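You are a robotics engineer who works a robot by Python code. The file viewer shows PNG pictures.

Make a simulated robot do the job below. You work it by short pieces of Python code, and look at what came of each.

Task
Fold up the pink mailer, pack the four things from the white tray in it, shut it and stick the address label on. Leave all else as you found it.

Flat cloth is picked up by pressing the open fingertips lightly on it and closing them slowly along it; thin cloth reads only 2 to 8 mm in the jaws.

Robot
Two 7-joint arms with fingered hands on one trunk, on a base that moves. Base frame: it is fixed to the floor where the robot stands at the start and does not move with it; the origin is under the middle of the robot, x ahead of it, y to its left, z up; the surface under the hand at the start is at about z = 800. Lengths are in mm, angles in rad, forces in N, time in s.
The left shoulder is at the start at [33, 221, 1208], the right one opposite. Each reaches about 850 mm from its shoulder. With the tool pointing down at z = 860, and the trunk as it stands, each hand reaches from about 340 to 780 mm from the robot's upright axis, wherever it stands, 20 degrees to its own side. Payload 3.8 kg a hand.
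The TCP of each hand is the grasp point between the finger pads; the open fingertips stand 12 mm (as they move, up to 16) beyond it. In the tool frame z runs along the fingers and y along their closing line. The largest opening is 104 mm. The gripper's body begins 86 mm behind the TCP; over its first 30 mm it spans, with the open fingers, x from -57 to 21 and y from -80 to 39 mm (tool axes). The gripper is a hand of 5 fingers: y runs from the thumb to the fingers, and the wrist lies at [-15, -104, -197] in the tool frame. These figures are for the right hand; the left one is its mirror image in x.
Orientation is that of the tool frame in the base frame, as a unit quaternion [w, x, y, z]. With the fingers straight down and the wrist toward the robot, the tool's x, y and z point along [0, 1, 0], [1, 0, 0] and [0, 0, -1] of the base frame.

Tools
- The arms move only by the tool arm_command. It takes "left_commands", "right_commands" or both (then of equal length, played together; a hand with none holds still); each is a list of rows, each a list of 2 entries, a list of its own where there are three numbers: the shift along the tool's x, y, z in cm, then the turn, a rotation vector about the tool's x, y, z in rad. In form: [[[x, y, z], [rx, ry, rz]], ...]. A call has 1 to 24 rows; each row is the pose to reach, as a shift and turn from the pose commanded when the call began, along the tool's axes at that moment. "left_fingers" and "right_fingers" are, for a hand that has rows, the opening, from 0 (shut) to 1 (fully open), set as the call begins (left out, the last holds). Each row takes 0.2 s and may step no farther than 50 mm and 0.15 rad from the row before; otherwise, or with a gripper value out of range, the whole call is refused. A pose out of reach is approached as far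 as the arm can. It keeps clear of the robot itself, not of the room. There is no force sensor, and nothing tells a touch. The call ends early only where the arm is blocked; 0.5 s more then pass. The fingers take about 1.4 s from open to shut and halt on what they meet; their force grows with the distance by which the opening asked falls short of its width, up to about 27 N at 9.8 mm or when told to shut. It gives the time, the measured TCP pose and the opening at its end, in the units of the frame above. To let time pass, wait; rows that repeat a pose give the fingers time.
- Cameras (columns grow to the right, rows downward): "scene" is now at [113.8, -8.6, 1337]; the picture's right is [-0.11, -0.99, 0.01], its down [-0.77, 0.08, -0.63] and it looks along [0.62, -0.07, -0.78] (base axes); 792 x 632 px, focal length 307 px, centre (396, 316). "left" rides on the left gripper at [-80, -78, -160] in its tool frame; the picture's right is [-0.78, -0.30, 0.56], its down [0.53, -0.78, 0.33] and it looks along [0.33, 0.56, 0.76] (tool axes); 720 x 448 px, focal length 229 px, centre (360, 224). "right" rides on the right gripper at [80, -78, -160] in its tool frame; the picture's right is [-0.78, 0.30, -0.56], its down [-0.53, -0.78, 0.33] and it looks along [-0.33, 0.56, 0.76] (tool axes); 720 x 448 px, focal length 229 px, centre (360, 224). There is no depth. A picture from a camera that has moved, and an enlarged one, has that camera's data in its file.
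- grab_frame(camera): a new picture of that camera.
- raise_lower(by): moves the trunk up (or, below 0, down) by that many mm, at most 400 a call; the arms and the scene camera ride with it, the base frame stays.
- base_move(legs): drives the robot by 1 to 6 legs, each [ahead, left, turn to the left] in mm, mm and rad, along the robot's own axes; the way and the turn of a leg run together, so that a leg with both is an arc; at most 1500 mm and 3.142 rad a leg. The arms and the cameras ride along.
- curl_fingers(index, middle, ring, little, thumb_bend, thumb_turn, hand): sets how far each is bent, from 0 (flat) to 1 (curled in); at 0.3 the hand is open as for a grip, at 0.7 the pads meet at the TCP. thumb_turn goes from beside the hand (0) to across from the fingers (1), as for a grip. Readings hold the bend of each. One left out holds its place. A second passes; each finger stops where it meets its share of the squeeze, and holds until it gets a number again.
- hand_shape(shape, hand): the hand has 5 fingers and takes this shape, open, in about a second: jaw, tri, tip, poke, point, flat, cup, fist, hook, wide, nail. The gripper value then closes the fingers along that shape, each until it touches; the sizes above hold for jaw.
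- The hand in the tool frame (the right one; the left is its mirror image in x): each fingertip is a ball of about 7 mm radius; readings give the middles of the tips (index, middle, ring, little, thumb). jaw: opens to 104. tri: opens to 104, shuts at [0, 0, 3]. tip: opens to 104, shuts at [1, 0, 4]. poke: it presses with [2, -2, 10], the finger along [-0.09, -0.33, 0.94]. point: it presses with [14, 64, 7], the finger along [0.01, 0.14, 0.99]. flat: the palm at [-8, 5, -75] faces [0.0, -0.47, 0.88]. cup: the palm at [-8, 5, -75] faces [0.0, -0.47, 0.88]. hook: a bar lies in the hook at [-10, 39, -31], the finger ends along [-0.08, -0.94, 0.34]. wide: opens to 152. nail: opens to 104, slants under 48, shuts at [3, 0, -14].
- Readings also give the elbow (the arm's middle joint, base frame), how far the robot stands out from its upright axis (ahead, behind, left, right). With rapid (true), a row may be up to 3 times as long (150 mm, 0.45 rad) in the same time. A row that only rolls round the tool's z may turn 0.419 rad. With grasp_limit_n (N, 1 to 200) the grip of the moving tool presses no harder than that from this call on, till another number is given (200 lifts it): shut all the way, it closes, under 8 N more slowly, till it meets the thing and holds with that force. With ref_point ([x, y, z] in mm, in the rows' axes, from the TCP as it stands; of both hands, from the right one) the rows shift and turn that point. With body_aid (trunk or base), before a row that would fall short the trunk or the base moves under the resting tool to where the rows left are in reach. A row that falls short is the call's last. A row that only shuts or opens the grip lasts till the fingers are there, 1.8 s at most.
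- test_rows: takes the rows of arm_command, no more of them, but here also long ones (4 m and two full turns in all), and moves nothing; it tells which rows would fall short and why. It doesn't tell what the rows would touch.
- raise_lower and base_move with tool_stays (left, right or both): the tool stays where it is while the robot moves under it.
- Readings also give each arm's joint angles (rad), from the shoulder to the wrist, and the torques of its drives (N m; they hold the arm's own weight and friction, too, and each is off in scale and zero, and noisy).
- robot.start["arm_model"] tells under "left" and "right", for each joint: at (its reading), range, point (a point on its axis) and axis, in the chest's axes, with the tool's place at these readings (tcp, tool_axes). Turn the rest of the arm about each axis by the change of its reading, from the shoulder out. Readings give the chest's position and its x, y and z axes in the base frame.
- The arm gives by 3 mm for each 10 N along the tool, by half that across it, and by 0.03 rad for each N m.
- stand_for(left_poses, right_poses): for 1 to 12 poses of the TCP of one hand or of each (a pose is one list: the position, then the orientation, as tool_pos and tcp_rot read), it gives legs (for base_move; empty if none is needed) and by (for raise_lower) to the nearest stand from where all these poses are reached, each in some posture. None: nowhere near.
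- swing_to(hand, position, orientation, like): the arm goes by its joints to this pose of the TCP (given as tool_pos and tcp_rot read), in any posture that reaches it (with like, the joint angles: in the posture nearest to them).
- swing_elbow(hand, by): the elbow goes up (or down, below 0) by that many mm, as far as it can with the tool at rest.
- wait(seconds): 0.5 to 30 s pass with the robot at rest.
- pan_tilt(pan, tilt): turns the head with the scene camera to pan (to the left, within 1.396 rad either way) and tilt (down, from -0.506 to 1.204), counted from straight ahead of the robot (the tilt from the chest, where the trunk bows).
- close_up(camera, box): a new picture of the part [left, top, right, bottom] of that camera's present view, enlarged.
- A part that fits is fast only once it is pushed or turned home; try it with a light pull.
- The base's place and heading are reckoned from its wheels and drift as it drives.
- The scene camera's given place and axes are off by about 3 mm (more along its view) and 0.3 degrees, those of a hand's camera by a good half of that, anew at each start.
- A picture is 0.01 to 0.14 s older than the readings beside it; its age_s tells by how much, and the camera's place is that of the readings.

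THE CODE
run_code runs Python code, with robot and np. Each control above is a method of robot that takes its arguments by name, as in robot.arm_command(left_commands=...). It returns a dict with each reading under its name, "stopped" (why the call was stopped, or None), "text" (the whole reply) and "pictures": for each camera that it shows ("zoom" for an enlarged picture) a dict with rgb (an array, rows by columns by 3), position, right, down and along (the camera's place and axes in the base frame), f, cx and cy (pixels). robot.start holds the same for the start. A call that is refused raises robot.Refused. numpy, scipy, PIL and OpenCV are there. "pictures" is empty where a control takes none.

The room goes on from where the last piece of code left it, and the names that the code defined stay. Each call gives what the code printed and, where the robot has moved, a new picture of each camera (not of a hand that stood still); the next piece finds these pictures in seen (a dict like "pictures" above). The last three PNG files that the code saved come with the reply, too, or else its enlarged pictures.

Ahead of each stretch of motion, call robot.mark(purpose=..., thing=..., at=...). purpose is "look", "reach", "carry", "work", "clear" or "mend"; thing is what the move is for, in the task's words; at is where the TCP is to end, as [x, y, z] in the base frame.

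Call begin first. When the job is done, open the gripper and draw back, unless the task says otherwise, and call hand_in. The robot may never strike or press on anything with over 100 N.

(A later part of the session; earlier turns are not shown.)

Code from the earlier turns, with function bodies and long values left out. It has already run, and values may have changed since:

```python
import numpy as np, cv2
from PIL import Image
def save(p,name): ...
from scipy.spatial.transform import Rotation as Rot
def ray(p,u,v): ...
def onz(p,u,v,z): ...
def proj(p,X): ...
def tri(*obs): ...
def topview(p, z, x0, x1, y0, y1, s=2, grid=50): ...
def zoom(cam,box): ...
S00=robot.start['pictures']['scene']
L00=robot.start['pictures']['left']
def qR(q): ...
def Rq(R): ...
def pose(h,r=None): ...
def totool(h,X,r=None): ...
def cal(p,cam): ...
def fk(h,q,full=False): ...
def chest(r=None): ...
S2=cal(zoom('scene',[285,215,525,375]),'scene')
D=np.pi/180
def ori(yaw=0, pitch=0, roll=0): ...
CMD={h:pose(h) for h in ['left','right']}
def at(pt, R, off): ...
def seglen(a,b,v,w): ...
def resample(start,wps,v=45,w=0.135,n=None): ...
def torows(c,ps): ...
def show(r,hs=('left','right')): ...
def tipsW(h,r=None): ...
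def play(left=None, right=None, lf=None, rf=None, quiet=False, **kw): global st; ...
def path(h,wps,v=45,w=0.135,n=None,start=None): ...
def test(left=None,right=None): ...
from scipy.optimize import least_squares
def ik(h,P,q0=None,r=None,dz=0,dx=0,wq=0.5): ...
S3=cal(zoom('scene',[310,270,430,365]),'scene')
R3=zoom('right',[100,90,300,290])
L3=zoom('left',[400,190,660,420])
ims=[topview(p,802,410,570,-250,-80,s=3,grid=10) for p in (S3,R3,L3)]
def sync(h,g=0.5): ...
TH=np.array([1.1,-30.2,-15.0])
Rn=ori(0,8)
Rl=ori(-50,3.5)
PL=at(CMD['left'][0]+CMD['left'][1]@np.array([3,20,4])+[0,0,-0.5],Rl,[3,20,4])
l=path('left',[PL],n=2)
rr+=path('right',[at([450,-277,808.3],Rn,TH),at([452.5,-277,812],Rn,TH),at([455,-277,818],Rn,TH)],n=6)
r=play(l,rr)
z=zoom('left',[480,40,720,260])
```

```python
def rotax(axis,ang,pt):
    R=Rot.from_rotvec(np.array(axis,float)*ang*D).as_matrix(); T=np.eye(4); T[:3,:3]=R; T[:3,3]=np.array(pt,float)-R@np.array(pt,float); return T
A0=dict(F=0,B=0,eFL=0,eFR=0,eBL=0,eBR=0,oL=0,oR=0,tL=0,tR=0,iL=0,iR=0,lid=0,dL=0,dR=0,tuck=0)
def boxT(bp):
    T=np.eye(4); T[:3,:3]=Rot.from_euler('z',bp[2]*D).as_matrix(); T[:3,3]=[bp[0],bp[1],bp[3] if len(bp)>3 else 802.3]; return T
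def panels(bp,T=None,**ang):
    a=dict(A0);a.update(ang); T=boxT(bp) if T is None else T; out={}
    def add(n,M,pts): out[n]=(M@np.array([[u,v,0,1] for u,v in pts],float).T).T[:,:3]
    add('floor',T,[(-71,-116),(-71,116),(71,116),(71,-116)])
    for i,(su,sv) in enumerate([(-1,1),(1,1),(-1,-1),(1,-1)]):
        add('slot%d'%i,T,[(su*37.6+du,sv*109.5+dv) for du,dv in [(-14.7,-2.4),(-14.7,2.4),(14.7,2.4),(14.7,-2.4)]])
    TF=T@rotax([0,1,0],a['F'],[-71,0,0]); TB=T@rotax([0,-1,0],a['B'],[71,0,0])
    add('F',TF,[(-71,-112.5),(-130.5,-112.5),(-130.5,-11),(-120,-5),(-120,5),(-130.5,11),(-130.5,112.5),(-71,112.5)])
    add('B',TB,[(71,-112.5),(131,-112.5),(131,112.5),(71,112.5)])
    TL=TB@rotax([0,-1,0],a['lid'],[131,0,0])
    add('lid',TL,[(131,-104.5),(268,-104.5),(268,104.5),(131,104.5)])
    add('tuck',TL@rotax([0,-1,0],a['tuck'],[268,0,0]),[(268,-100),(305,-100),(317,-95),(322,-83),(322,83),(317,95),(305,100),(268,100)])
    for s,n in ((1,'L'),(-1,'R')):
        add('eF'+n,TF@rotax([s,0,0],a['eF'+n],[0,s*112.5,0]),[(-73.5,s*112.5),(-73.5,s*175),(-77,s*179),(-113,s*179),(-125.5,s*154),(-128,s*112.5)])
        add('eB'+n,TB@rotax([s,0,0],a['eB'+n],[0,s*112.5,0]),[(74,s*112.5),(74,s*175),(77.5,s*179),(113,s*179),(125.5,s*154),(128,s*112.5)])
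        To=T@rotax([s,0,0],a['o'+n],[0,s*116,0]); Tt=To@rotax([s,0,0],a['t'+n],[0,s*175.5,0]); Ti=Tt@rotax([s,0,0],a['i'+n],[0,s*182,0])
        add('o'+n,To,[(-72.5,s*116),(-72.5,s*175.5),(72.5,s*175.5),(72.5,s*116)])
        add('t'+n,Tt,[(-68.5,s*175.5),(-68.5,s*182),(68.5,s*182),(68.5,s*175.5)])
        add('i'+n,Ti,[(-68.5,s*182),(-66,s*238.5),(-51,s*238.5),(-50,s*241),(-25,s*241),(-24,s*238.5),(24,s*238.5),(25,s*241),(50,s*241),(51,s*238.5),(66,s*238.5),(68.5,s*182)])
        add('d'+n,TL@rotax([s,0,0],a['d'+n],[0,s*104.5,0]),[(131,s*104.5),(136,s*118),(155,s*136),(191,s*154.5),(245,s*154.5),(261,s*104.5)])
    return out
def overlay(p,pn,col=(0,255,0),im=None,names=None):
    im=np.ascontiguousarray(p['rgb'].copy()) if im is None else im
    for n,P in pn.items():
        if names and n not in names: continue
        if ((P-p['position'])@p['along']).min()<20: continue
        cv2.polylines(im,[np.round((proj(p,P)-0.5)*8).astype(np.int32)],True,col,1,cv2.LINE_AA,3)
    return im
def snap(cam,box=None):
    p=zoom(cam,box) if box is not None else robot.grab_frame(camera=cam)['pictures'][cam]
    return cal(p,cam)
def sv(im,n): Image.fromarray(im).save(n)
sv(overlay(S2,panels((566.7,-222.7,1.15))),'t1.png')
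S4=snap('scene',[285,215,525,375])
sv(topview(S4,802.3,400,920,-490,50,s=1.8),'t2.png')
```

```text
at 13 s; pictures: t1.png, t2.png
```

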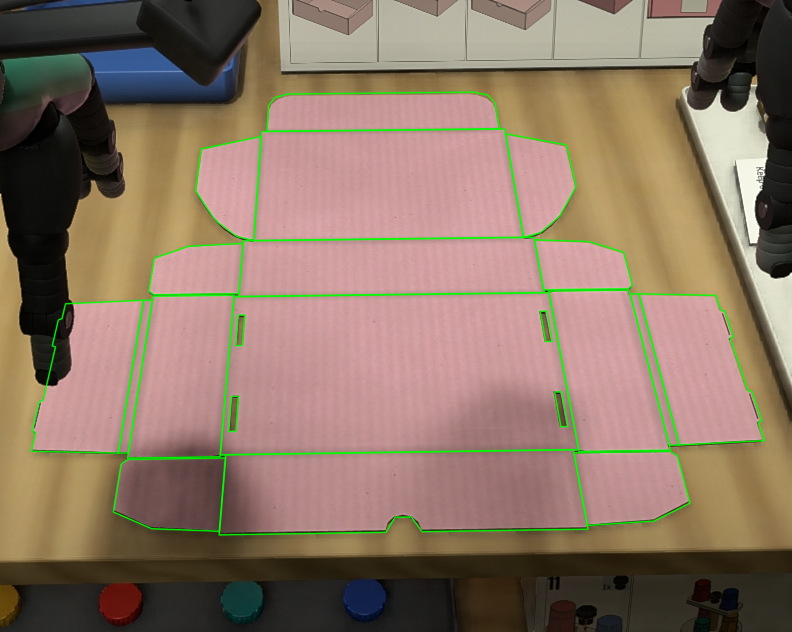

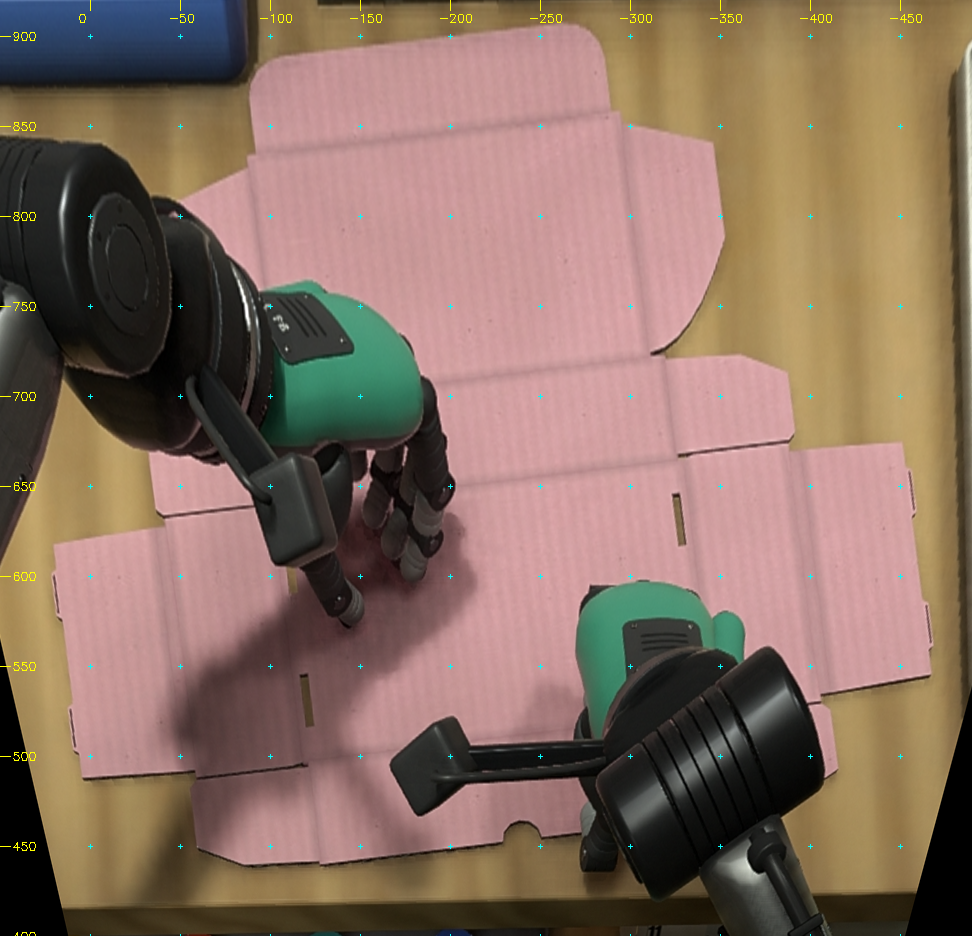

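```python
BP=(581.4,-223.9,7.0)
robot.mark(purpose='mend',thing='pink mailer',at=[490,-275,845])
l=path('left',[(CMD['left'][0]+[0,0,22],ori(-50,0)),(np.array([585,-110,838.]),ori(-70,-10))],n=4)
rr=path('right',[(np.array([520,-285,845.]),ori(5,-8))],n=4)
r=play(l,rr)
r=robot.hand_shape(shape='flat',hand='left')
r=robot.hand_shape(shape='jaw',hand='right'); st=r
for h in ['left','right']: print(r[h+'_fingertips'],r[h+'_bend'],r[h+'_joint torques'])
show(r)
```

```text
t 14.2 stopped None
left pos [ 584.8 -111.7  837.3] err [-0.2 -1.7 -0.7] roterr [-0.2 -0.1 -0.4] w 26.2 q [0.937, 0.234, -0.648, 1.031, 0.974, -1.36, -0.848] elbow [268.2, 70.0, 1035.0]
right pos [ 517.8 -287.5  844.2] err [-2.2 -2.5 -0.8] roterr [-0.1  0.5  0.1] w 43.9 q [0.51, 0.222, -0.522, 1.702, 0.194, -1.508, 0.456] elbow [175.7, -471.2, 958.1]
[[-12.4, 95.4, -24.1], [11.4, 105.9, -19.3], [32.4, 97.9, -24.5], [54.8, 75.0, -35.8], [-39.4, 55.3, -46.8]] [0.0, 0.0, 0.0, 0.01, 0.71, 0.0] [20.74, -0.68, 3.39, 6.44, 0.78, 0.27, 0.04]
[[4.3, 55.0, 4.0], [-12.6, 54.7, 4.2], [-28.3, 52.4, 2.0], [-42.7, 47.2, -15.0], [2.2, -57.7, 2.4]] [0.33, 0.33, 0.35, 0.41, 0.33, 0.97] [9.7, -0.67, 2.82, 5.52, -0.26, 0.34, -0.04]
t 16.0 stopped None
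left pos [ 584.5 -111.7  837.4] err [-0.5 -1.7 -0.6] roterr [-0.3 -0.1 -0.2] w 0.0 q [0.939, 0.234, -0.648, 1.03, 0.974, -1.36, -0.848] elbow [266.0, 73.6, 1035.2]
right pos [ 519.3 -286.8  843.4] err [-0.7 -1.8 -1.6] roterr [0.1 0.2 0.1] w 99.2 q [0.51, 0.222, -0.52, 1.702, 0.194, -1.504, 0.456] elbow [175.7, -471.2, 958.1]
at 16 s; pictures: scene, right, left
```

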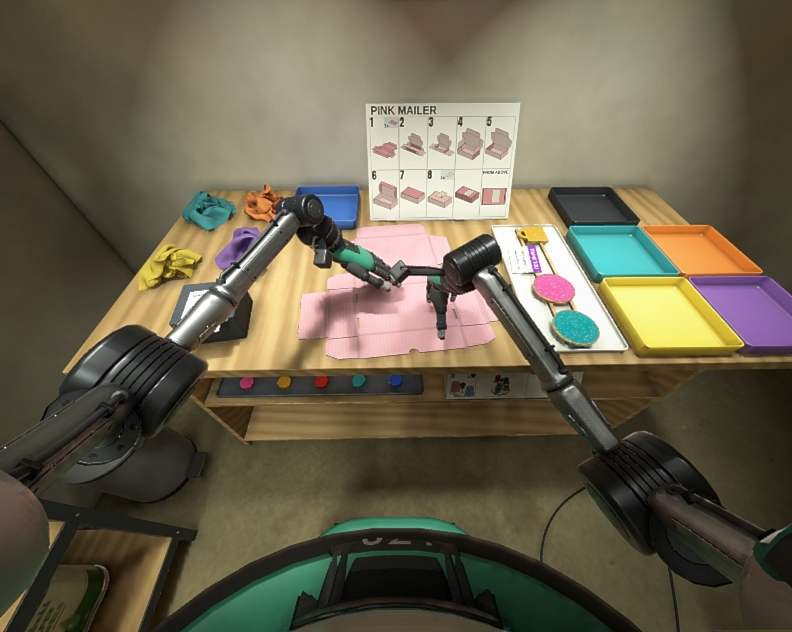

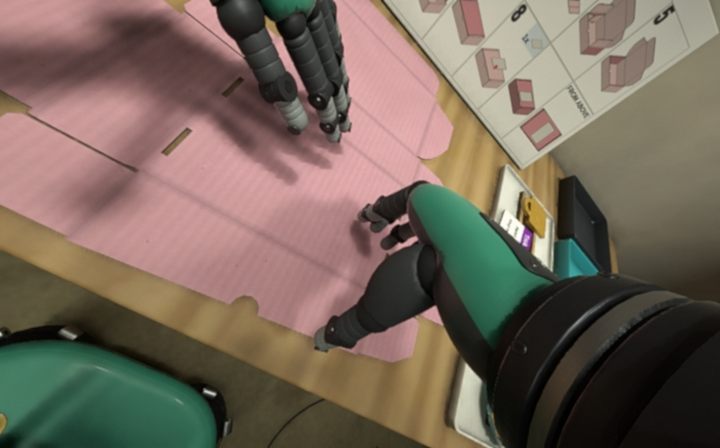

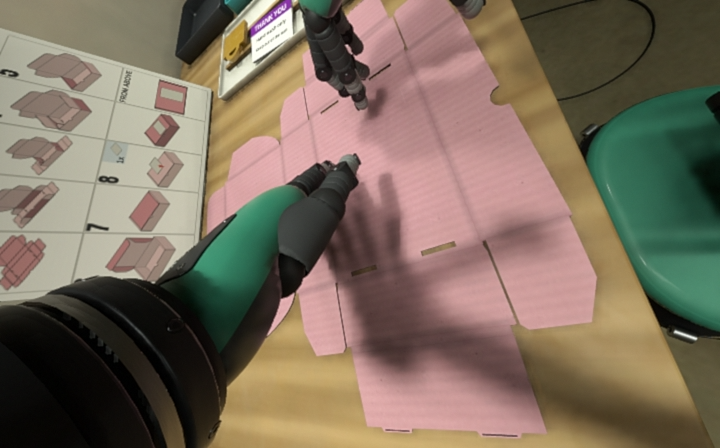

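```python
sync('left');sync('right')
robot.mark(purpose='carry',thing='pink mailer',at=[400,-275,812])
r=robot.curl_fingers(index=0.085,middle=0.04,ring=0.085,hand='left'); st=r
print(r['left_fingertips'],r['left_bend'],r['right_fingertips'])
Rl=ori(-90,-10); tl=np.array(r['left_fingertips']); print((tl@Rl.T).round(1))
```

```text
[[-9.8, 88.1, -15.2], [10.6, 101.5, -13.4], [31.1, 89.0, -15.2], [54.8, 75.0, -35.8], [-39.4, 55.3, -46.8]] [0.07, 0.04, 0.08, 0.01, 0.74, 0.04] [[5.8, 59.3, 2.5], [-10.8, 59.1, 4.6], [-26.6, 59.1, -0.1], [-42.3, 55.9, -19.8], [0.1, -58.9, 1.2]]
[[  -9.8  -89.4   -0.3]
 [  10.6 -102.3   -4.4]
 [  31.1  -90.3   -0.5]
 [  54.8  -80.1   22.2]
 [ -39.4  -62.6   36.5]]
at 17 s; pictures: scene, left
```

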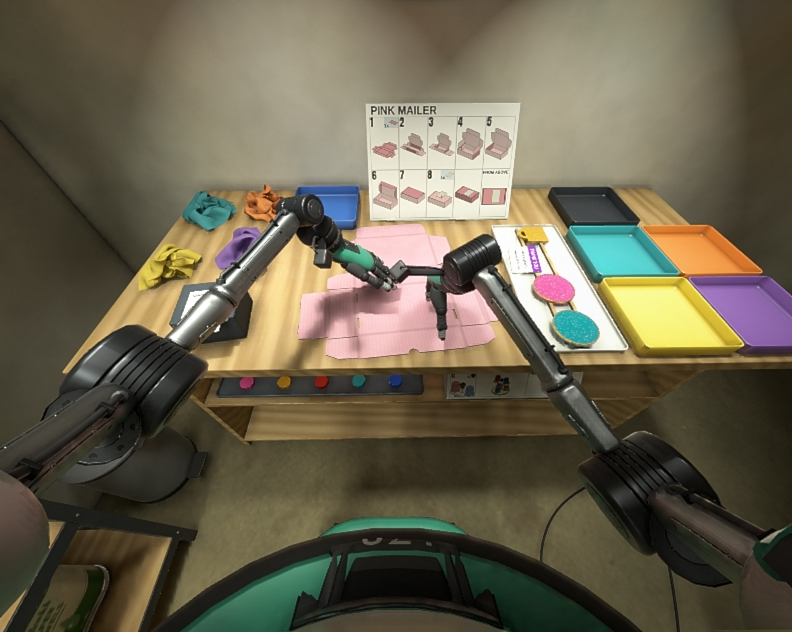

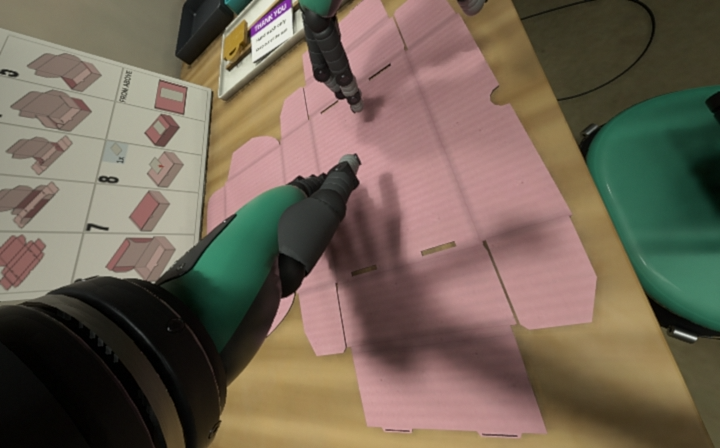

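```python
def B(bp,u,v,z): 
    return (boxT((bp[0],bp[1],bp[2],0))@np.array([u,v,z,1.]))[:3]
LM=np.array([10.6,101.5,-13.4]); RM=np.array([-10.8,59.1,4.6])
def holdL(bp,z): return at(B(bp,30,45,z),ori(-85+bp[2],3),LM)
def holdR(bp,z): return at(B(bp,0,-80,z),ori(bp[2],-6),RM)
BT=(455,-200,0.9)
l=path('left',[holdL(BP,822)],n=3); l+=path('left',[holdL(BP,805.5)],n=3,start=l[-1])
rr=path('right',[holdR(BP,822)],n=3); rr+=path('right',[holdR(BP,806)],n=3,start=rr[-1])
for s in [0.04,0.14,0.28,0.44,0.6,0.75,0.88,0.96,1.0]:
    b=tuple(np.array(BP)+(np.array(BT)-np.array(BP))*s); l.append(holdL(b,805.5)); rr.append(holdR(b,806))
test(l,rr)
robot.mark(purpose='carry',thing='pink mailer',at=list(rr[-1][0]))
r=play(l,rr)
for h in ['left','right']: print(tipsW(h).round(1),r[h+'_bend'],r[h+'_joint torques'])
S=snap('scene',[270,230,540,450]); sv(overlay(S,panels(BT)),'t1.png')
```

```text
every row is in reach
left fingertips at the last pose, as now bent (base frame): [[463.0, -144.0, 807.0], [485.0, -154.0, 806.0], [504.0, -140.0, 807.0], [526.0, -123.0, 827.0], [429.0, -113.0, 837.0]]
right fingertips at the last pose, as now bent (base frame): [[456.0, -264.0, 808.0], [456.0, -281.0, 807.0], [457.0, -297.0, 811.0], [456.0, -313.0, 830.0], [339.0, -272.0, 822.0]]
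t 22.5 stopped None
left pos [463.7 -57.  788.4] err [ 0.3 -1.5  1.6] roterr [-0.2 -0.2  0.4] w 38.5 q [0.461, 0.553, -0.476, 1.518, 1.281, -1.318, -1.154] elbow [152.9, 164.0, 980.0]
right pos [ 398.9 -270.5  819.5] err [ 1.1 -0.4  2.7] roterr [-0.2 -0.9 -0.1] w 96.8 q [0.145, 0.3, -0.614, 2.1, -0.056, -1.531, 0.661] elbow [75.3, -492.4, 927.2]
[[ 461.7 -143.4  808.3]
 [ 484.4 -155.9  809.1]
 [ 504.2 -141.1  808.7]
 [ 526.1 -123.4  828.5]
 [ 430.2 -113.6  838.1]] [0.09, 0.03, 0.08, 0.01, 0.72, 0.01] [13.03, 3.51, 3.25, 5.43, 0.67, -0.22, -0.08]
[[ 457.7 -263.9  811.7]
 [ 459.8 -280.6  809.9]
 [ 458.1 -296.3  814.4]
 [ 456.9 -311.9  834.4]
 [ 340.1 -271.2  823.6]] [0.3, 0.29, 0.3, 0.31, 0.35, 0.97] [2.74, -0.09, 1.19, 3.96, 0.77, -0.38, -0.11]
at 22 s; pictures: scene, right, left, t1.png
```

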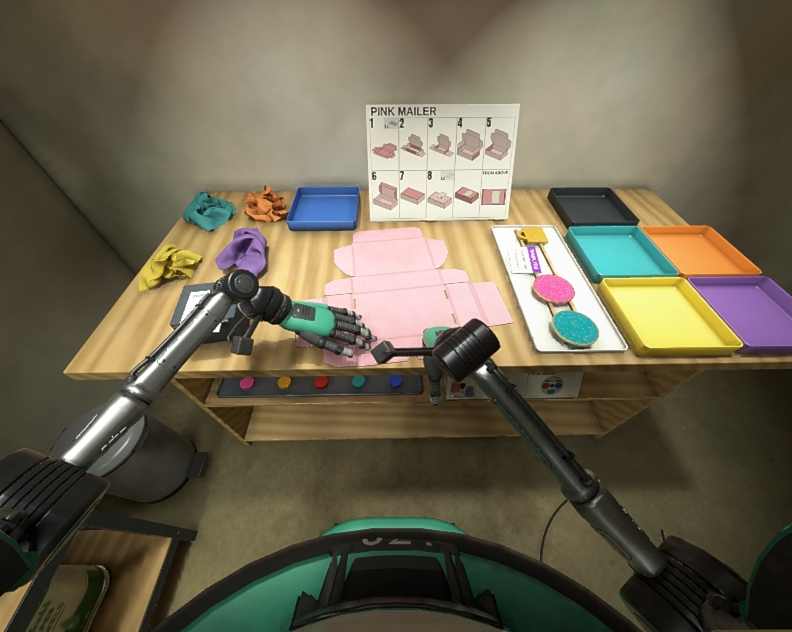

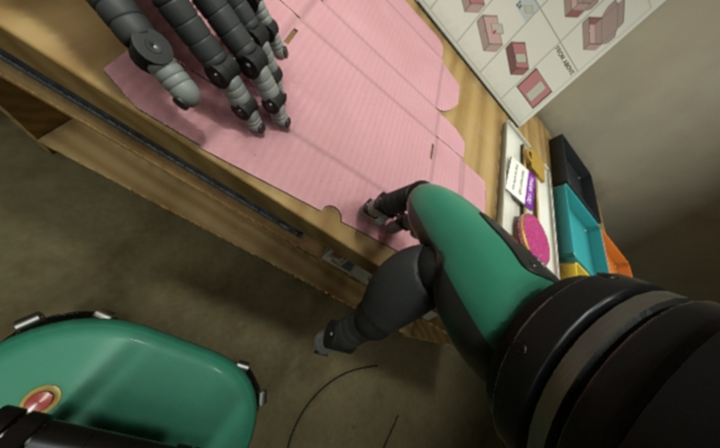

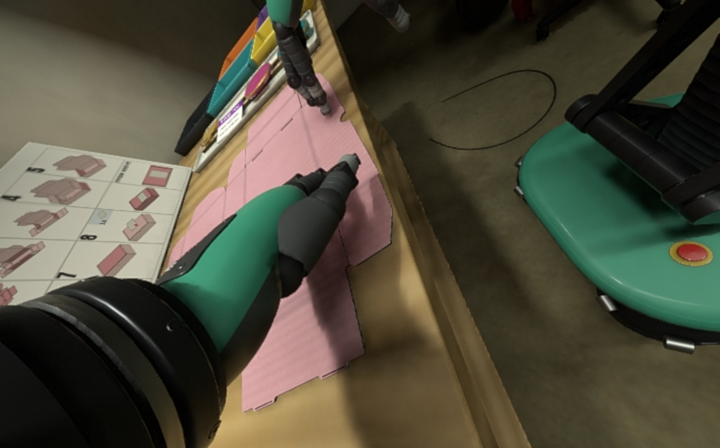

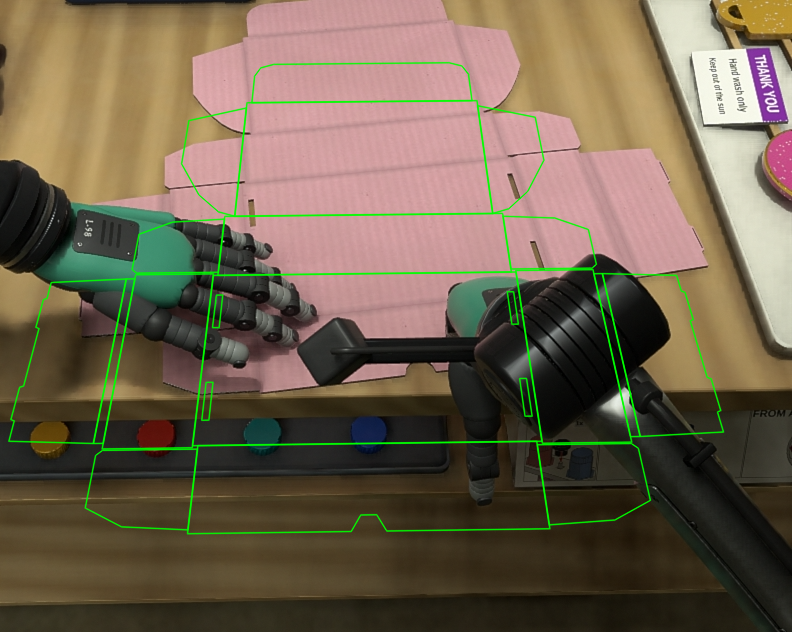

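```python
S4=snap('scene',[285,215,525,375])
sv(topview(S4,802.3,400,920,-490,50,s=1.8),'t2.png')
# dispenser corners
Dl=L00; 
z1=cal(S00,'scene')
print('disp top back right',tri((z1,301.5,281),(L00,381.6,206.3)))
print('disp top front right',tri((z1,306.5,319.5),(L00,416.8,255)))
print('disp bottom front right',tri((z1,314.7,340),(L00,433,263.5)))
print('disp top back left',tri((z1,244,291.3),(L00,334.5,249.5)))
```

```text
disp top back right (array([601.62268462, 137.16835775, 868.20920661]), [0.3, 0.3])
disp top front right (array([492.73924913, 119.37610512, 870.36896298]), [1.4, 1.4])
disp bottom front right (array([495.07935574, 118.112342  , 796.63930811]), [1.5, 1.5])
disp top back left (array([579.01554577, 251.13945563, 872.06555488]), [0.3, 0.3])
at 24 s; pictures: t2.png
```

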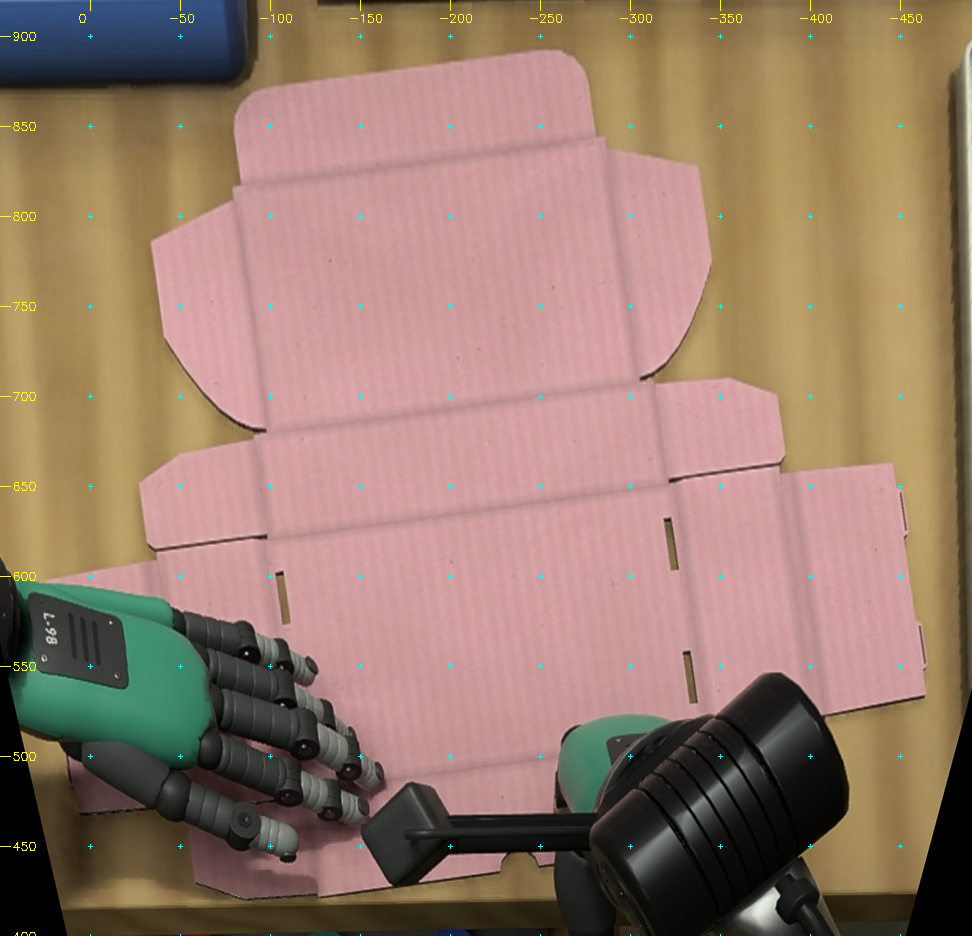

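```python
BP=(565.9,-220.3,7.9); BT=(455,-218,0.9)
Rl=ori(-30,-18); Rr=ori(10,-10)
def pl(bp,u,z): return at(B(bp,u,210,z),Rl,LM)
def pr(bp,u,z): return at(B(bp,u,-208,z),Rr,RM)
up=lambda P,d:(P[0]+[0,0,d],P[1])
l=path('left',[up(CMD['left'],18),pl(BP,70,835),pl(BP,83,822)],n=10); l+=path('left',[pl(BP,83,806.3)],n=2,start=l[-1])
rr=path('right',[up(CMD['right'],18),pr(BP,70,835),pr(BP,83,822)],n=10); rr+=path('right',[pr(BP,83,806.3)],n=2,start=rr[-1])
l.append(pl(BP,74,806.3)); rr.append(pr(BP,74,806.3))
for s in [0.06,0.16,0.3,0.45,0.6,0.74,0.86,0.94,0.985,1.0]:
    b=tuple(np.array(BP)+(np.array(BT)-np.array(BP))*s); l.append(pl(b,72.5,806.3)); rr.append(pr(b,72.5,806.3))
test(l,rr)
robot.mark(purpose='carry',thing='pink mailer',at=list(rr[-1][0]))
r=play(l,rr)
for h in ['left','right']: print(tipsW(h).round(1),r[h+'_bend'],r[h+'_joint torques'])
S=snap('scene',[270,230,540,450]); sv(overlay(S,panels(BT)),'t1.png')
```

```text
every row is in reach
left fingertips at the last pose, as now bent (base frame): [[505.0, -20.0, 814.0], [531.0, -1.0, 810.0], [526.0, 15.0, 813.0], [531.0, 40.0, 836.0], [471.0, -35.0, 852.0]]
right fingertips at the last pose, as now bent (base frame): [[528.0, -409.0, 808.0], [531.0, -426.0, 807.0], [534.0, -442.0, 811.0], [537.0, -457.0, 831.0], [415.0, -435.0, 831.0]]
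t 31.7 stopped None
left pos [432.4  32.9 824.3] err [ 0.7 -1.4 -0.6] roterr [-0.1 -0.3  0.2] w 39.0 q [0.321, 0.749, -0.396, 1.902, 0.796, -1.433, 0.0] elbow [111.9, 209.1, 999.3]
right pos [ 472.4 -425.8  823.2] err [ 0.  -1.6  2.1] roterr [ 0.2 -0.6 -0.2] w 95.9 q [0.237, 0.513, -0.25, 1.895, 0.461, -1.407, 0.209] elbow [102.7, -560.3, 958.0]
[[504.  -19.2 811.9]
 [523.9  -8.5 808. ]
 [525.8  15.9 812.4]
 [531.1  39.6 835.7]
 [470.9 -34.5 852.1]] [0.08, 0.04, 0.08, 0.01, 0.74, 0.05] [10.66, 4.63, 4.34, 6.03, 0.21, 0.31, 0.03]
[[ 528.7 -410.1  811.1]
 [ 531.  -425.9  811.1]
 [ 534.4 -442.   813.7]
 [ 537.1 -457.5  833.6]
 [ 414.9 -435.7  831.6]] [0.3, 0.3, 0.3, 0.31, 0.35, 0.97] [5.83, 3.47, 3.22, 4.83, 0.18, 0.05, -0.01]
at 32 s; pictures: scene, right, left, t1.png
```

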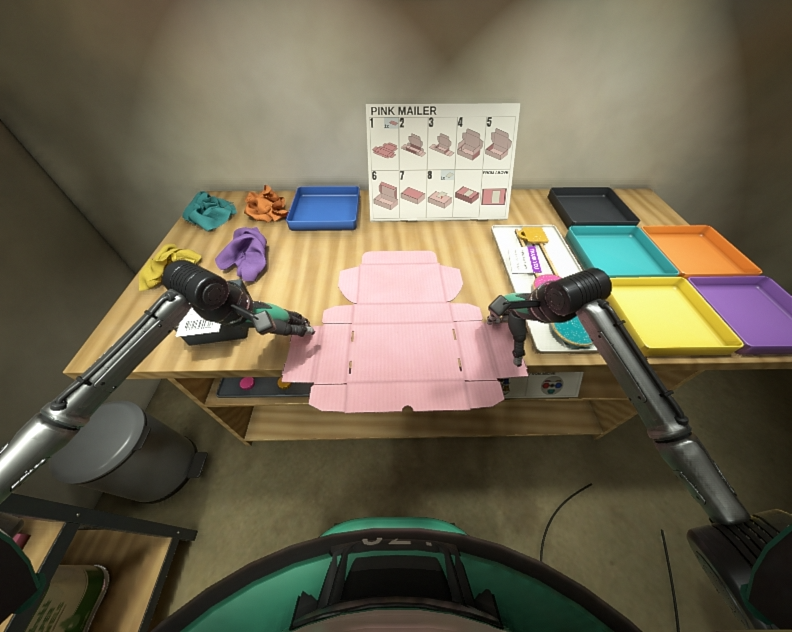

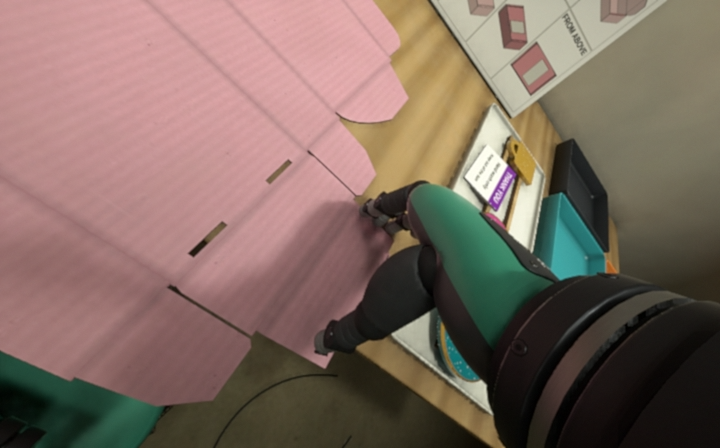

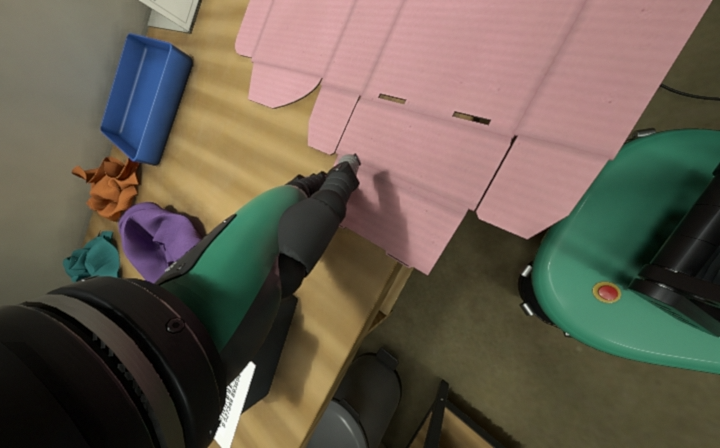

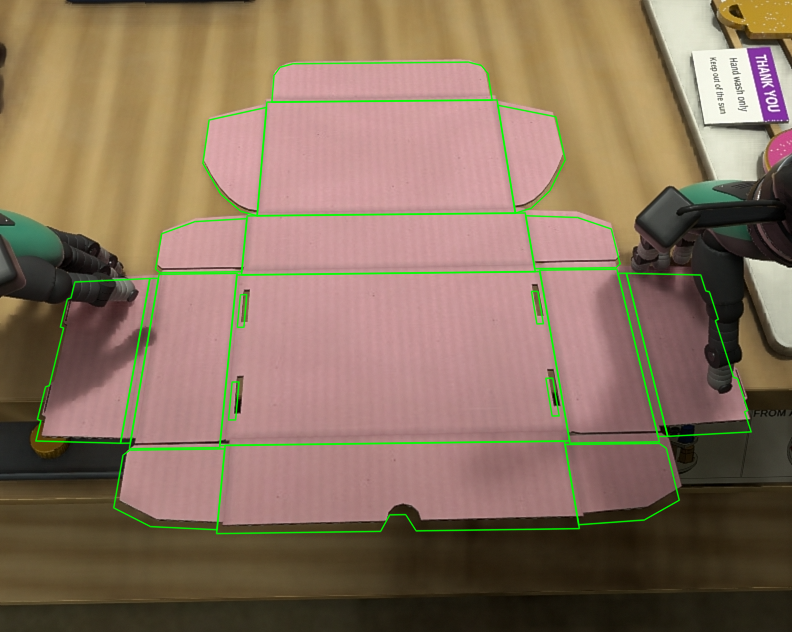

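```python
def findslots(p,bp,z=802.3,s=4,which=(0,1,2,3),dbg=False):
    out={}
    pn=panels(bp)
    for i in which:
        c=pn['slot%d'%i].mean(0)
        im=topview(p,z,c[0]-26,c[0]+26,c[1]-12,c[1]+12,s=s,grid=0).astype(float)
        pink=(im[...,2]/(im[...,0]+1)>0.62)&(im[...,0]>1.12*im[...,1])&(im[...,0]>60)
        n,lab,stt,cen=cv2.connectedComponentsWithStats((~pink).astype(np.uint8))
        best=None
        for k in range(1,n):
            ar=stt[k,4]/s/s
            if 70<ar<230 and 24<stt[k,3]/s<35: best=k
        if best: out[i]=np.array([c[0]+26-cen[best][1]/s,c[1]+12-cen[best][0]/s])
    return out
def fitpose(sl):
    M={0:(-37.6,109.5),1:(37.6,109.5),2:(-37.6,-109.5),3:(37.6,-109.5)}
    a=np.array([M[i] for i in sl]);b=np.array([sl[i] for i in sl]);ac=a-a.mean(0);bc=b-b.mean(0)
    th=np.arctan2((ac[:,0]*bc[:,1]-ac[:,1]*bc[:,0]).sum(),(ac*bc).sum());R=np.array([[np.cos(th),-np.sin(th)],[np.sin(th),np.cos(th)]])
    t=b.mean(0)-R@a.mean(0); return (round(t[0],1),round(t[1],1),round(th/D,2))
S=snap('scene',[320,300,490,420]); sl=findslots(S,(460,-219,1.5)); print(sl); BP=fitpose(sl); print(BP)
print(findslots(seen['right'],BP),findslots(seen['left'],BP))
sv(overlay(S,panels(BP)),'t1.png')
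sync('left',0.3)
def holdL(bp,z,u=38,v=45): return at(B(bp,u,v,z),ori(-85+bp[2],3),LM)
TJ=np.array([0,-39.3,2.3])
def fw(th,r=42,v=-62):
    return B(BP,-71-r*np.cos(th*D)-11*np.sin(th*D),v,802+r*np.sin(th*D)-11*np.cos(th*D))
arc=[at(fw(th),ori(np.interp(th,[0,115],[35,10]),np.interp(th,[0,30,115],[55,50,5])),TJ) for th in [-16,-5,8,22,36,50,64,78,90,100,108,115]]
pre=[up(CMD['right'],25),at([340,-340,840],ori(25,25),TJ),at([300,-305,815],ori(35,48),TJ),at([308,-295,782],ori(35,55),TJ)]
test(None,pre+arc)
for P in [pre[-1],arc[0],arc[-1]]:
    q,e,pts=ik('right',P); print(q.round(2),round(e,1),pts[3].round(0),pts[5].round(0))
```

```text
{0: array([ 417.57622806, -112.11203484]), 1: array([ 492.98099932, -110.21197096]), 2: array([ 423.79648353, -329.91241662]), 3: array([ 498.33811722, -327.96034704])}
(np.float64(458.2), np.float64(-220.0), np.float64(1.52))
{2: array([ 423.99587728, -328.88746164]), 3: array([ 500.08462855, -327.18357529])} {0: array([ 419.37495483, -113.27886577]), 1: array([ 495.12992767, -111.56678519])}
every row is in reach
right fingertips at the last pose, as now bent (base frame): [[492.0, -262.0, 853.0], [495.0, -278.0, 852.0], [497.0, -294.0, 856.0], [496.0, -311.0, 874.0], [377.0, -288.0, 844.0]]
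[-0.56  0.62 -0.39  2.01  0.22  0.43  0.  ] 0.0 [ -90. -584.  997.] [ 152. -422.  843.]
[-0.4   0.59 -0.44  1.93  0.23  0.37  0.03] 0.0 [ -57. -575.  975.] [ 196. -412.  841.]
[ 0.12  0.32 -0.53  2.15 -0.01 -1.34  0.47] 0.0 [  71. -501.  928.] [ 318. -313. 1038.]
at 34 s; pictures: scene, t1.png
```

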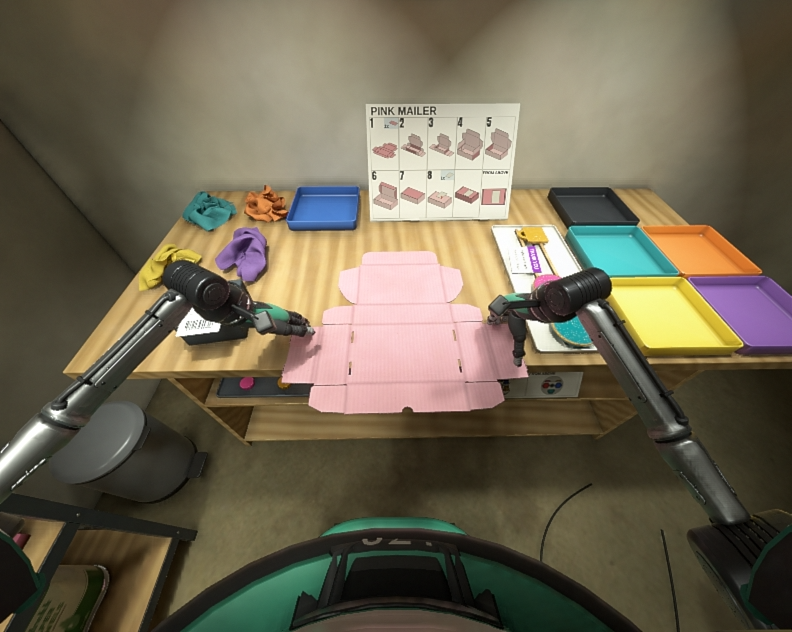

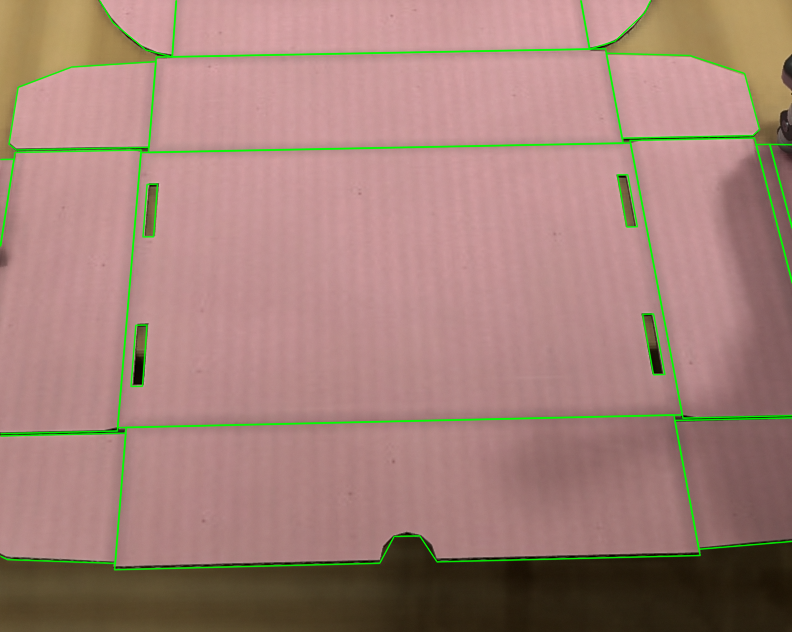

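```python
BP=(459.0,-220.0,1.45)
arc=[at(fw(th),ori(np.interp(th,[0,115],[35,10]),np.interp(th,[0,30,115],[55,50,5])),TJ) for th in [-16,-5,8,22,36,50,64,78,90,100,108,115]]
robot.mark(purpose='reach',thing='front wall of the pink mailer',at=list(arc[0][0]))
rr=path('right',pre+[arc[0]]); n=len(rr)
l=path('left',[up(CMD['left'],18),holdL(BP,825)],n=n-2); l+=path('left',[holdL(BP,804.5)],n=2,start=l[-1])
r=play(l,rr,rf=0.6)
print(r['right_fingertips'],tipsW('left').round(1),tipsW('right').round(1))
robot.mark(purpose='work',thing='front wall of the pink mailer',at=list(arc[-1][0]))
r=play(None,path('right',arc[1:],v=25,w=0.12))
print(tipsW('right').round(1),r['right_bend'])
S=snap('scene',[270,230,540,450]); sv(overlay(S,panels(BP,F=115)),'t1.png')
sv(overlay(snap('left'),panels(BP,F=115)),'t2.png')
```

```text
t 36.8 stopped None
left pos [474.8 -74.  787.6] err [0.8 1.2 1.8] roterr [-0.6 -0.1 -0.1] w 39.0 q [0.52, 0.522, -0.534, 1.468, 1.283, -1.293, -1.136] elbow [166.3, 154.0, 983.3]
right pos [ 368.9 -273.9  813.9] err [-0.3 -1.   0.5] roterr [-0.2  0.1  0.4] w 62.3 q [-0.408, 0.581, -0.426, 1.937, 0.169, 0.36, 0.089] elbow [-58.9, -571.4, 970.0]
[[6.5, 37.8, 4.5], [-10.6, 37.5, 4.4], [-27.3, 38.9, 0.3], [-41.7, 40.2, -12.9], [-0.1, -40.1, 2.9]] [[ 474.5 -161.   808.6]
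 [ 496.7 -173.2  808.9]
 [ 515.2 -158.1  808.5]
 [ 537.2 -140.2  828. ]
 [ 441.4 -130.3  837.7]] [[ 385.9 -253.8  842.2]
 [ 395.5 -267.9  842. ]
 [ 403.1 -283.   845.6]
 [ 403.3 -300.6  854.3]
 [ 352.1 -286.   779.4]]
t 39.1 stopped None
right pos [ 432.6 -279.9  850.9] err [-3.1 -3.1  0.5] roterr [ 0.  -0.   0.2] w 60.2 q [0.033, 0.175, -0.426, 2.154, -0.07, -1.335, 0.305] elbow [46.4, -464.0, 912.7]
[[ 468.9 -266.7  849.7]
 [ 471.6 -283.6  849.8]
 [ 475.6 -299.9  854. ]
 [ 478.3 -314.   867.3]
 [ 397.6 -286.3  844.8]] [0.46, 0.46, 0.46, 0.46, 0.48, 1.0]
at 39 s; pictures: scene, right, left, t1.png, t2.png
```

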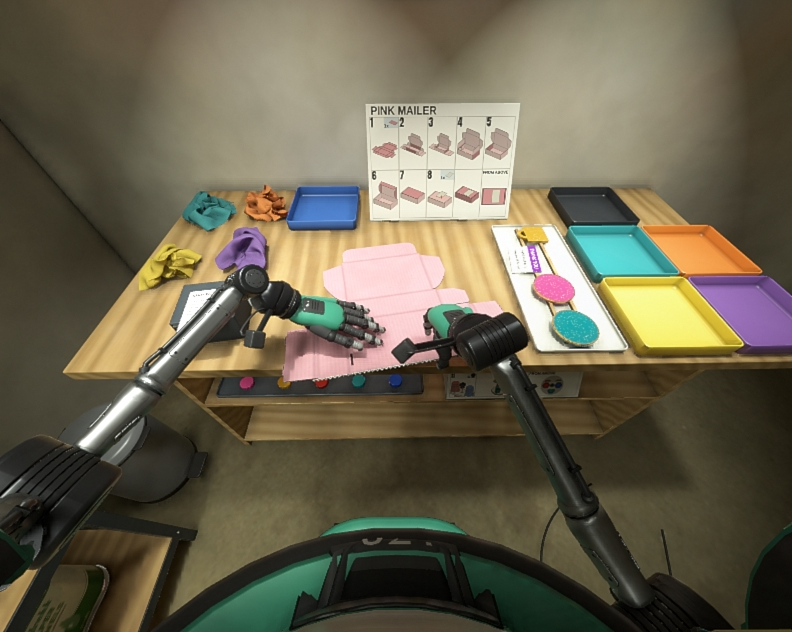

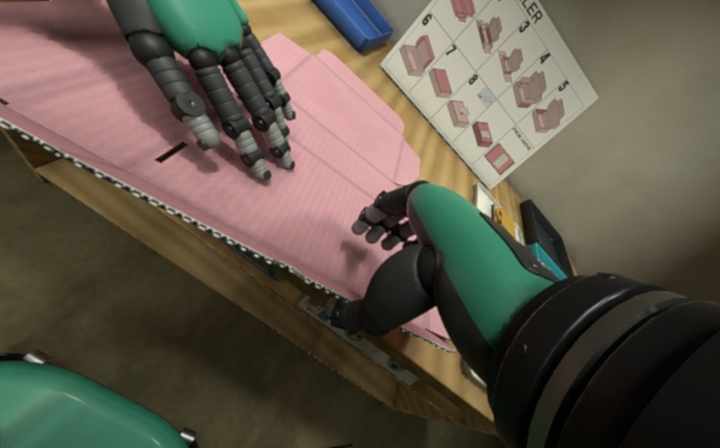

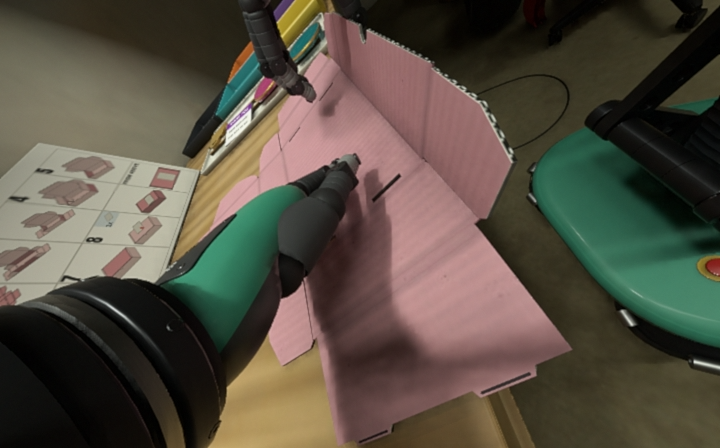

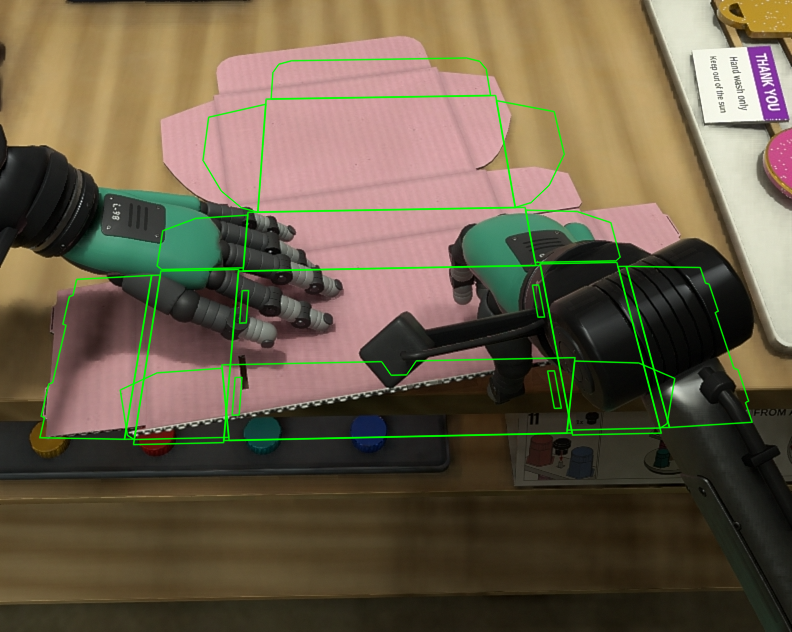

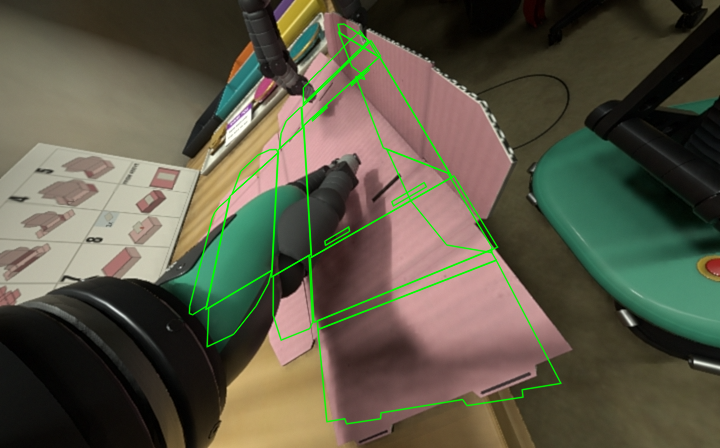

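```python
def frames(bp,**ang):
    a=dict(A0);a.update(ang); T=boxT(bp)
    if len(bp)>4:
        T[:3,:3]=T[:3,:3]@Rot.from_euler('xy',[bp[4]*D,bp[5]*D]).as_matrix()
    F={'floor':T}
    F['F']=T@rotax([0,1,0],a['F'],[-71,0,0]); F['B']=T@rotax([0,-1,0],a['B'],[71,0,0])
    F['lid']=F['B']@rotax([0,-1,0],a['lid'],[131,0,0]); F['tuck']=F['lid']@rotax([0,-1,0],a['tuck'],[268,0,0])
    for s,n in ((1,'L'),(-1,'R')):
        F['eF'+n]=F['F']@rotax([s,0,0],a['eF'+n],[0,s*112.5,0]); F['eB'+n]=F['B']@rotax([s,0,0],a['eB'+n],[0,s*112.5,0])
        F['o'+n]=T@rotax([s,0,0],a['o'+n],[0,s*116,0]); F['t'+n]=F['o'+n]@rotax([s,0,0],a['t'+n],[0,s*175.5,0]); F['i'+n]=F['t'+n]@rotax([s,0,0],a['i'+n],[0,s*182,0])
        F['d'+n]=F['lid']@rotax([s,0,0],a['d'+n],[0,s*104.5,0])
    return F
def pan(bp,**ang): return panels(bp,T=frames(bp)['floor'],**ang)
def fit(obs,bp,ang,free,freebp=(0,1,2)):
    # obs: (picture,col,row,panel,u,v)
    bp=list(bp)+[802.3,0,0][len(bp)-3:]
    x0=[bp[i] for i in freebp]+[ang.get(k,0) for k in free]
    def un(x):
        b=list(bp)
        for j,i in enumerate(freebp): b[i]=x[j]
        a=dict(ang); a.update(zip(free,x[len(freebp):])); return b,a
    def f(x):
        b,a=un(x); F=frames(b,**a); res=[]
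        for o in obs:
            p,c,r_,n,u,v=o[:6]; w=o[6] if len(o)>6 else 0
            X=(F[n]@[u,v,w,1])[:3]; d=(X-p['position'])@p['along']
            res+=list((proj(p,X)-[c,r_])*d/p['f'])
        return np.array(res+list(0.002*(x-np.array(x0))))
    s=least_squares(f,x0,loss='soft_l1'); b,a=un(s.x)
    print('bp',np.round(b,1),{k:round(float(a[k]),1) for k in free},'res',np.hypot(*s.fun[:2*len(obs)].reshape(-1,2).T).round(1))
    return tuple(b),a
Lp=snap('left')
obs=[(S,161,122,'dL',245,154.5),(S,163,161,'dL',191,154.5),(S,215,96,'lid',268,104.5),(S,437,68,'lid',268,-104.5),(S,503,79,'dR',245,-154.5),(S,572,175,'eBR',113,-179),(S,244,372,'floor',-37.6,109.5),(S,657,204,'iR',66,-238.5),(S,47,437,'iL',-66,238.5),(S,58,292,'iL',66,238.5),
 (Lp,387,187,'floor',-37.6,109.5),(Lp,570,350,'iL',-66,238.5),(Lp,513,162,'eFL',-113,179),(Lp,478,98,'eFL',-125.5,154),(Lp,431,66,'F',-130.5,112.5),(Lp,488,217,'eFL',-77,179)]
b,a=fit(obs,BP,dict(F=70),['F','B','eFL'],(0,1,2,3,4,5))
sv(overlay(S,pan(b,**a)),'t1.png'); sv(overlay(Lp,pan(b,**a)),'t2.png')
print(st['left_joint torques'],st['right_joint torques'],tipsW('left').round(1),st['left_bend'])
```

```text
bp [ 4.874e+02 -2.161e+02  1.110e+01  8.103e+02  4.000e-01  6.800e+00] {'F': 54.1, 'B': 6.3, 'eFL': -1.2} res [2.2 1.3 0.8 1.4 6.5 3.3 0.8 0.3 1.2 0.5 1.9 1.3 1.7 1.7 1.5 0.5]
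[9.01, 2.01, 0.86, 4.84, -0.03, -0.69, -0.1] [6.5, -2.49, 0.66, 6.47, 0.27, 1.19, 0.26] [[ 466.  -168.7  819.7]
 [ 500.8 -173.   813.7]
 [ 515.2 -158.1  813.1]
 [ 538.  -140.   832.4]
 [ 442.  -131.1  841.6]] [0.0, 0.02, 0.08, 0.01, 0.71, 0.0]
at 39 s; pictures: t1.png, t2.png
```

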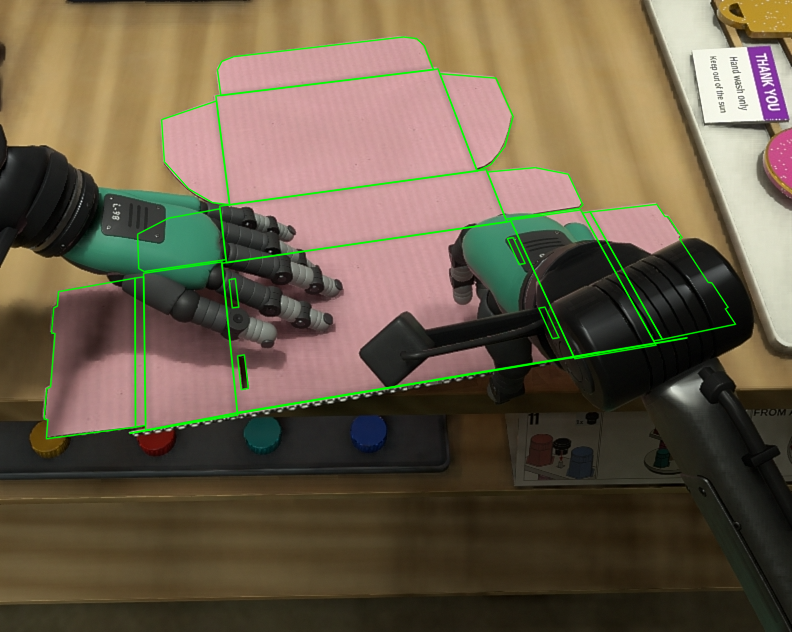

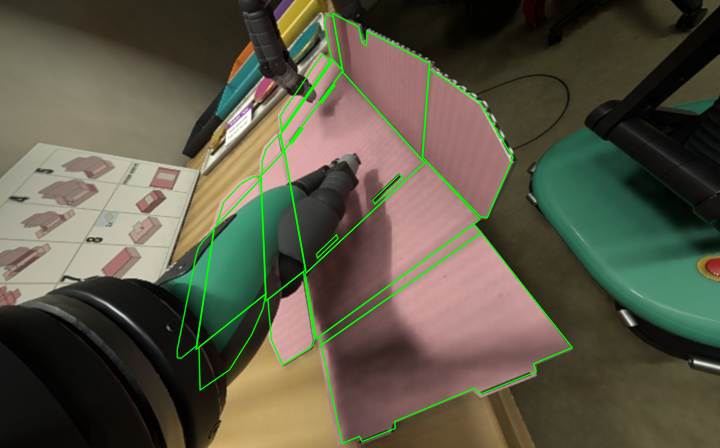

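```python
robot.mark(purpose='mend',thing='front wall of the pink mailer',at=[405,-280,835])
c=CMD['right']
rr=path('right',[(c[0]+[-32,-4,-8],c[1])],n=3)
l=[CMD['left']]*2+[up(CMD['left'],6),up(CMD['left'],16)]
r=play(l,rr)
S=snap('scene',[270,230,540,450]); Lp=snap('left'); Rp=snap('right')
b=(b[0],b[1],b[2],802.3,0,0)
sv(overlay(S,pan(b,F=30)),'t1.png'); sv(overlay(Lp,pan(b,F=30)),'t2.png')
```

```text
t 40.5 stopped None
left pos [473.3 -75.6 801. ] err [-0.7 -0.4 -0.8] roterr [0.  0.1 0.1] w 33.0 q [0.527, 0.538, -0.531, 1.511, 1.279, -1.316, -1.094] elbow [165.1, 158.4, 989.1]
right pos [ 404.2 -281.7  842.7] err [ 0.5 -0.9  0.3] roterr [-0.1  0.1  0.1] w 61.6 q [-0.056, 0.236, -0.456, 2.232, -0.099, -1.312, 0.36] elbow [20.0, -478.0, 919.7]
at 41 s; pictures: scene, right, left, t1.png, t2.png
```

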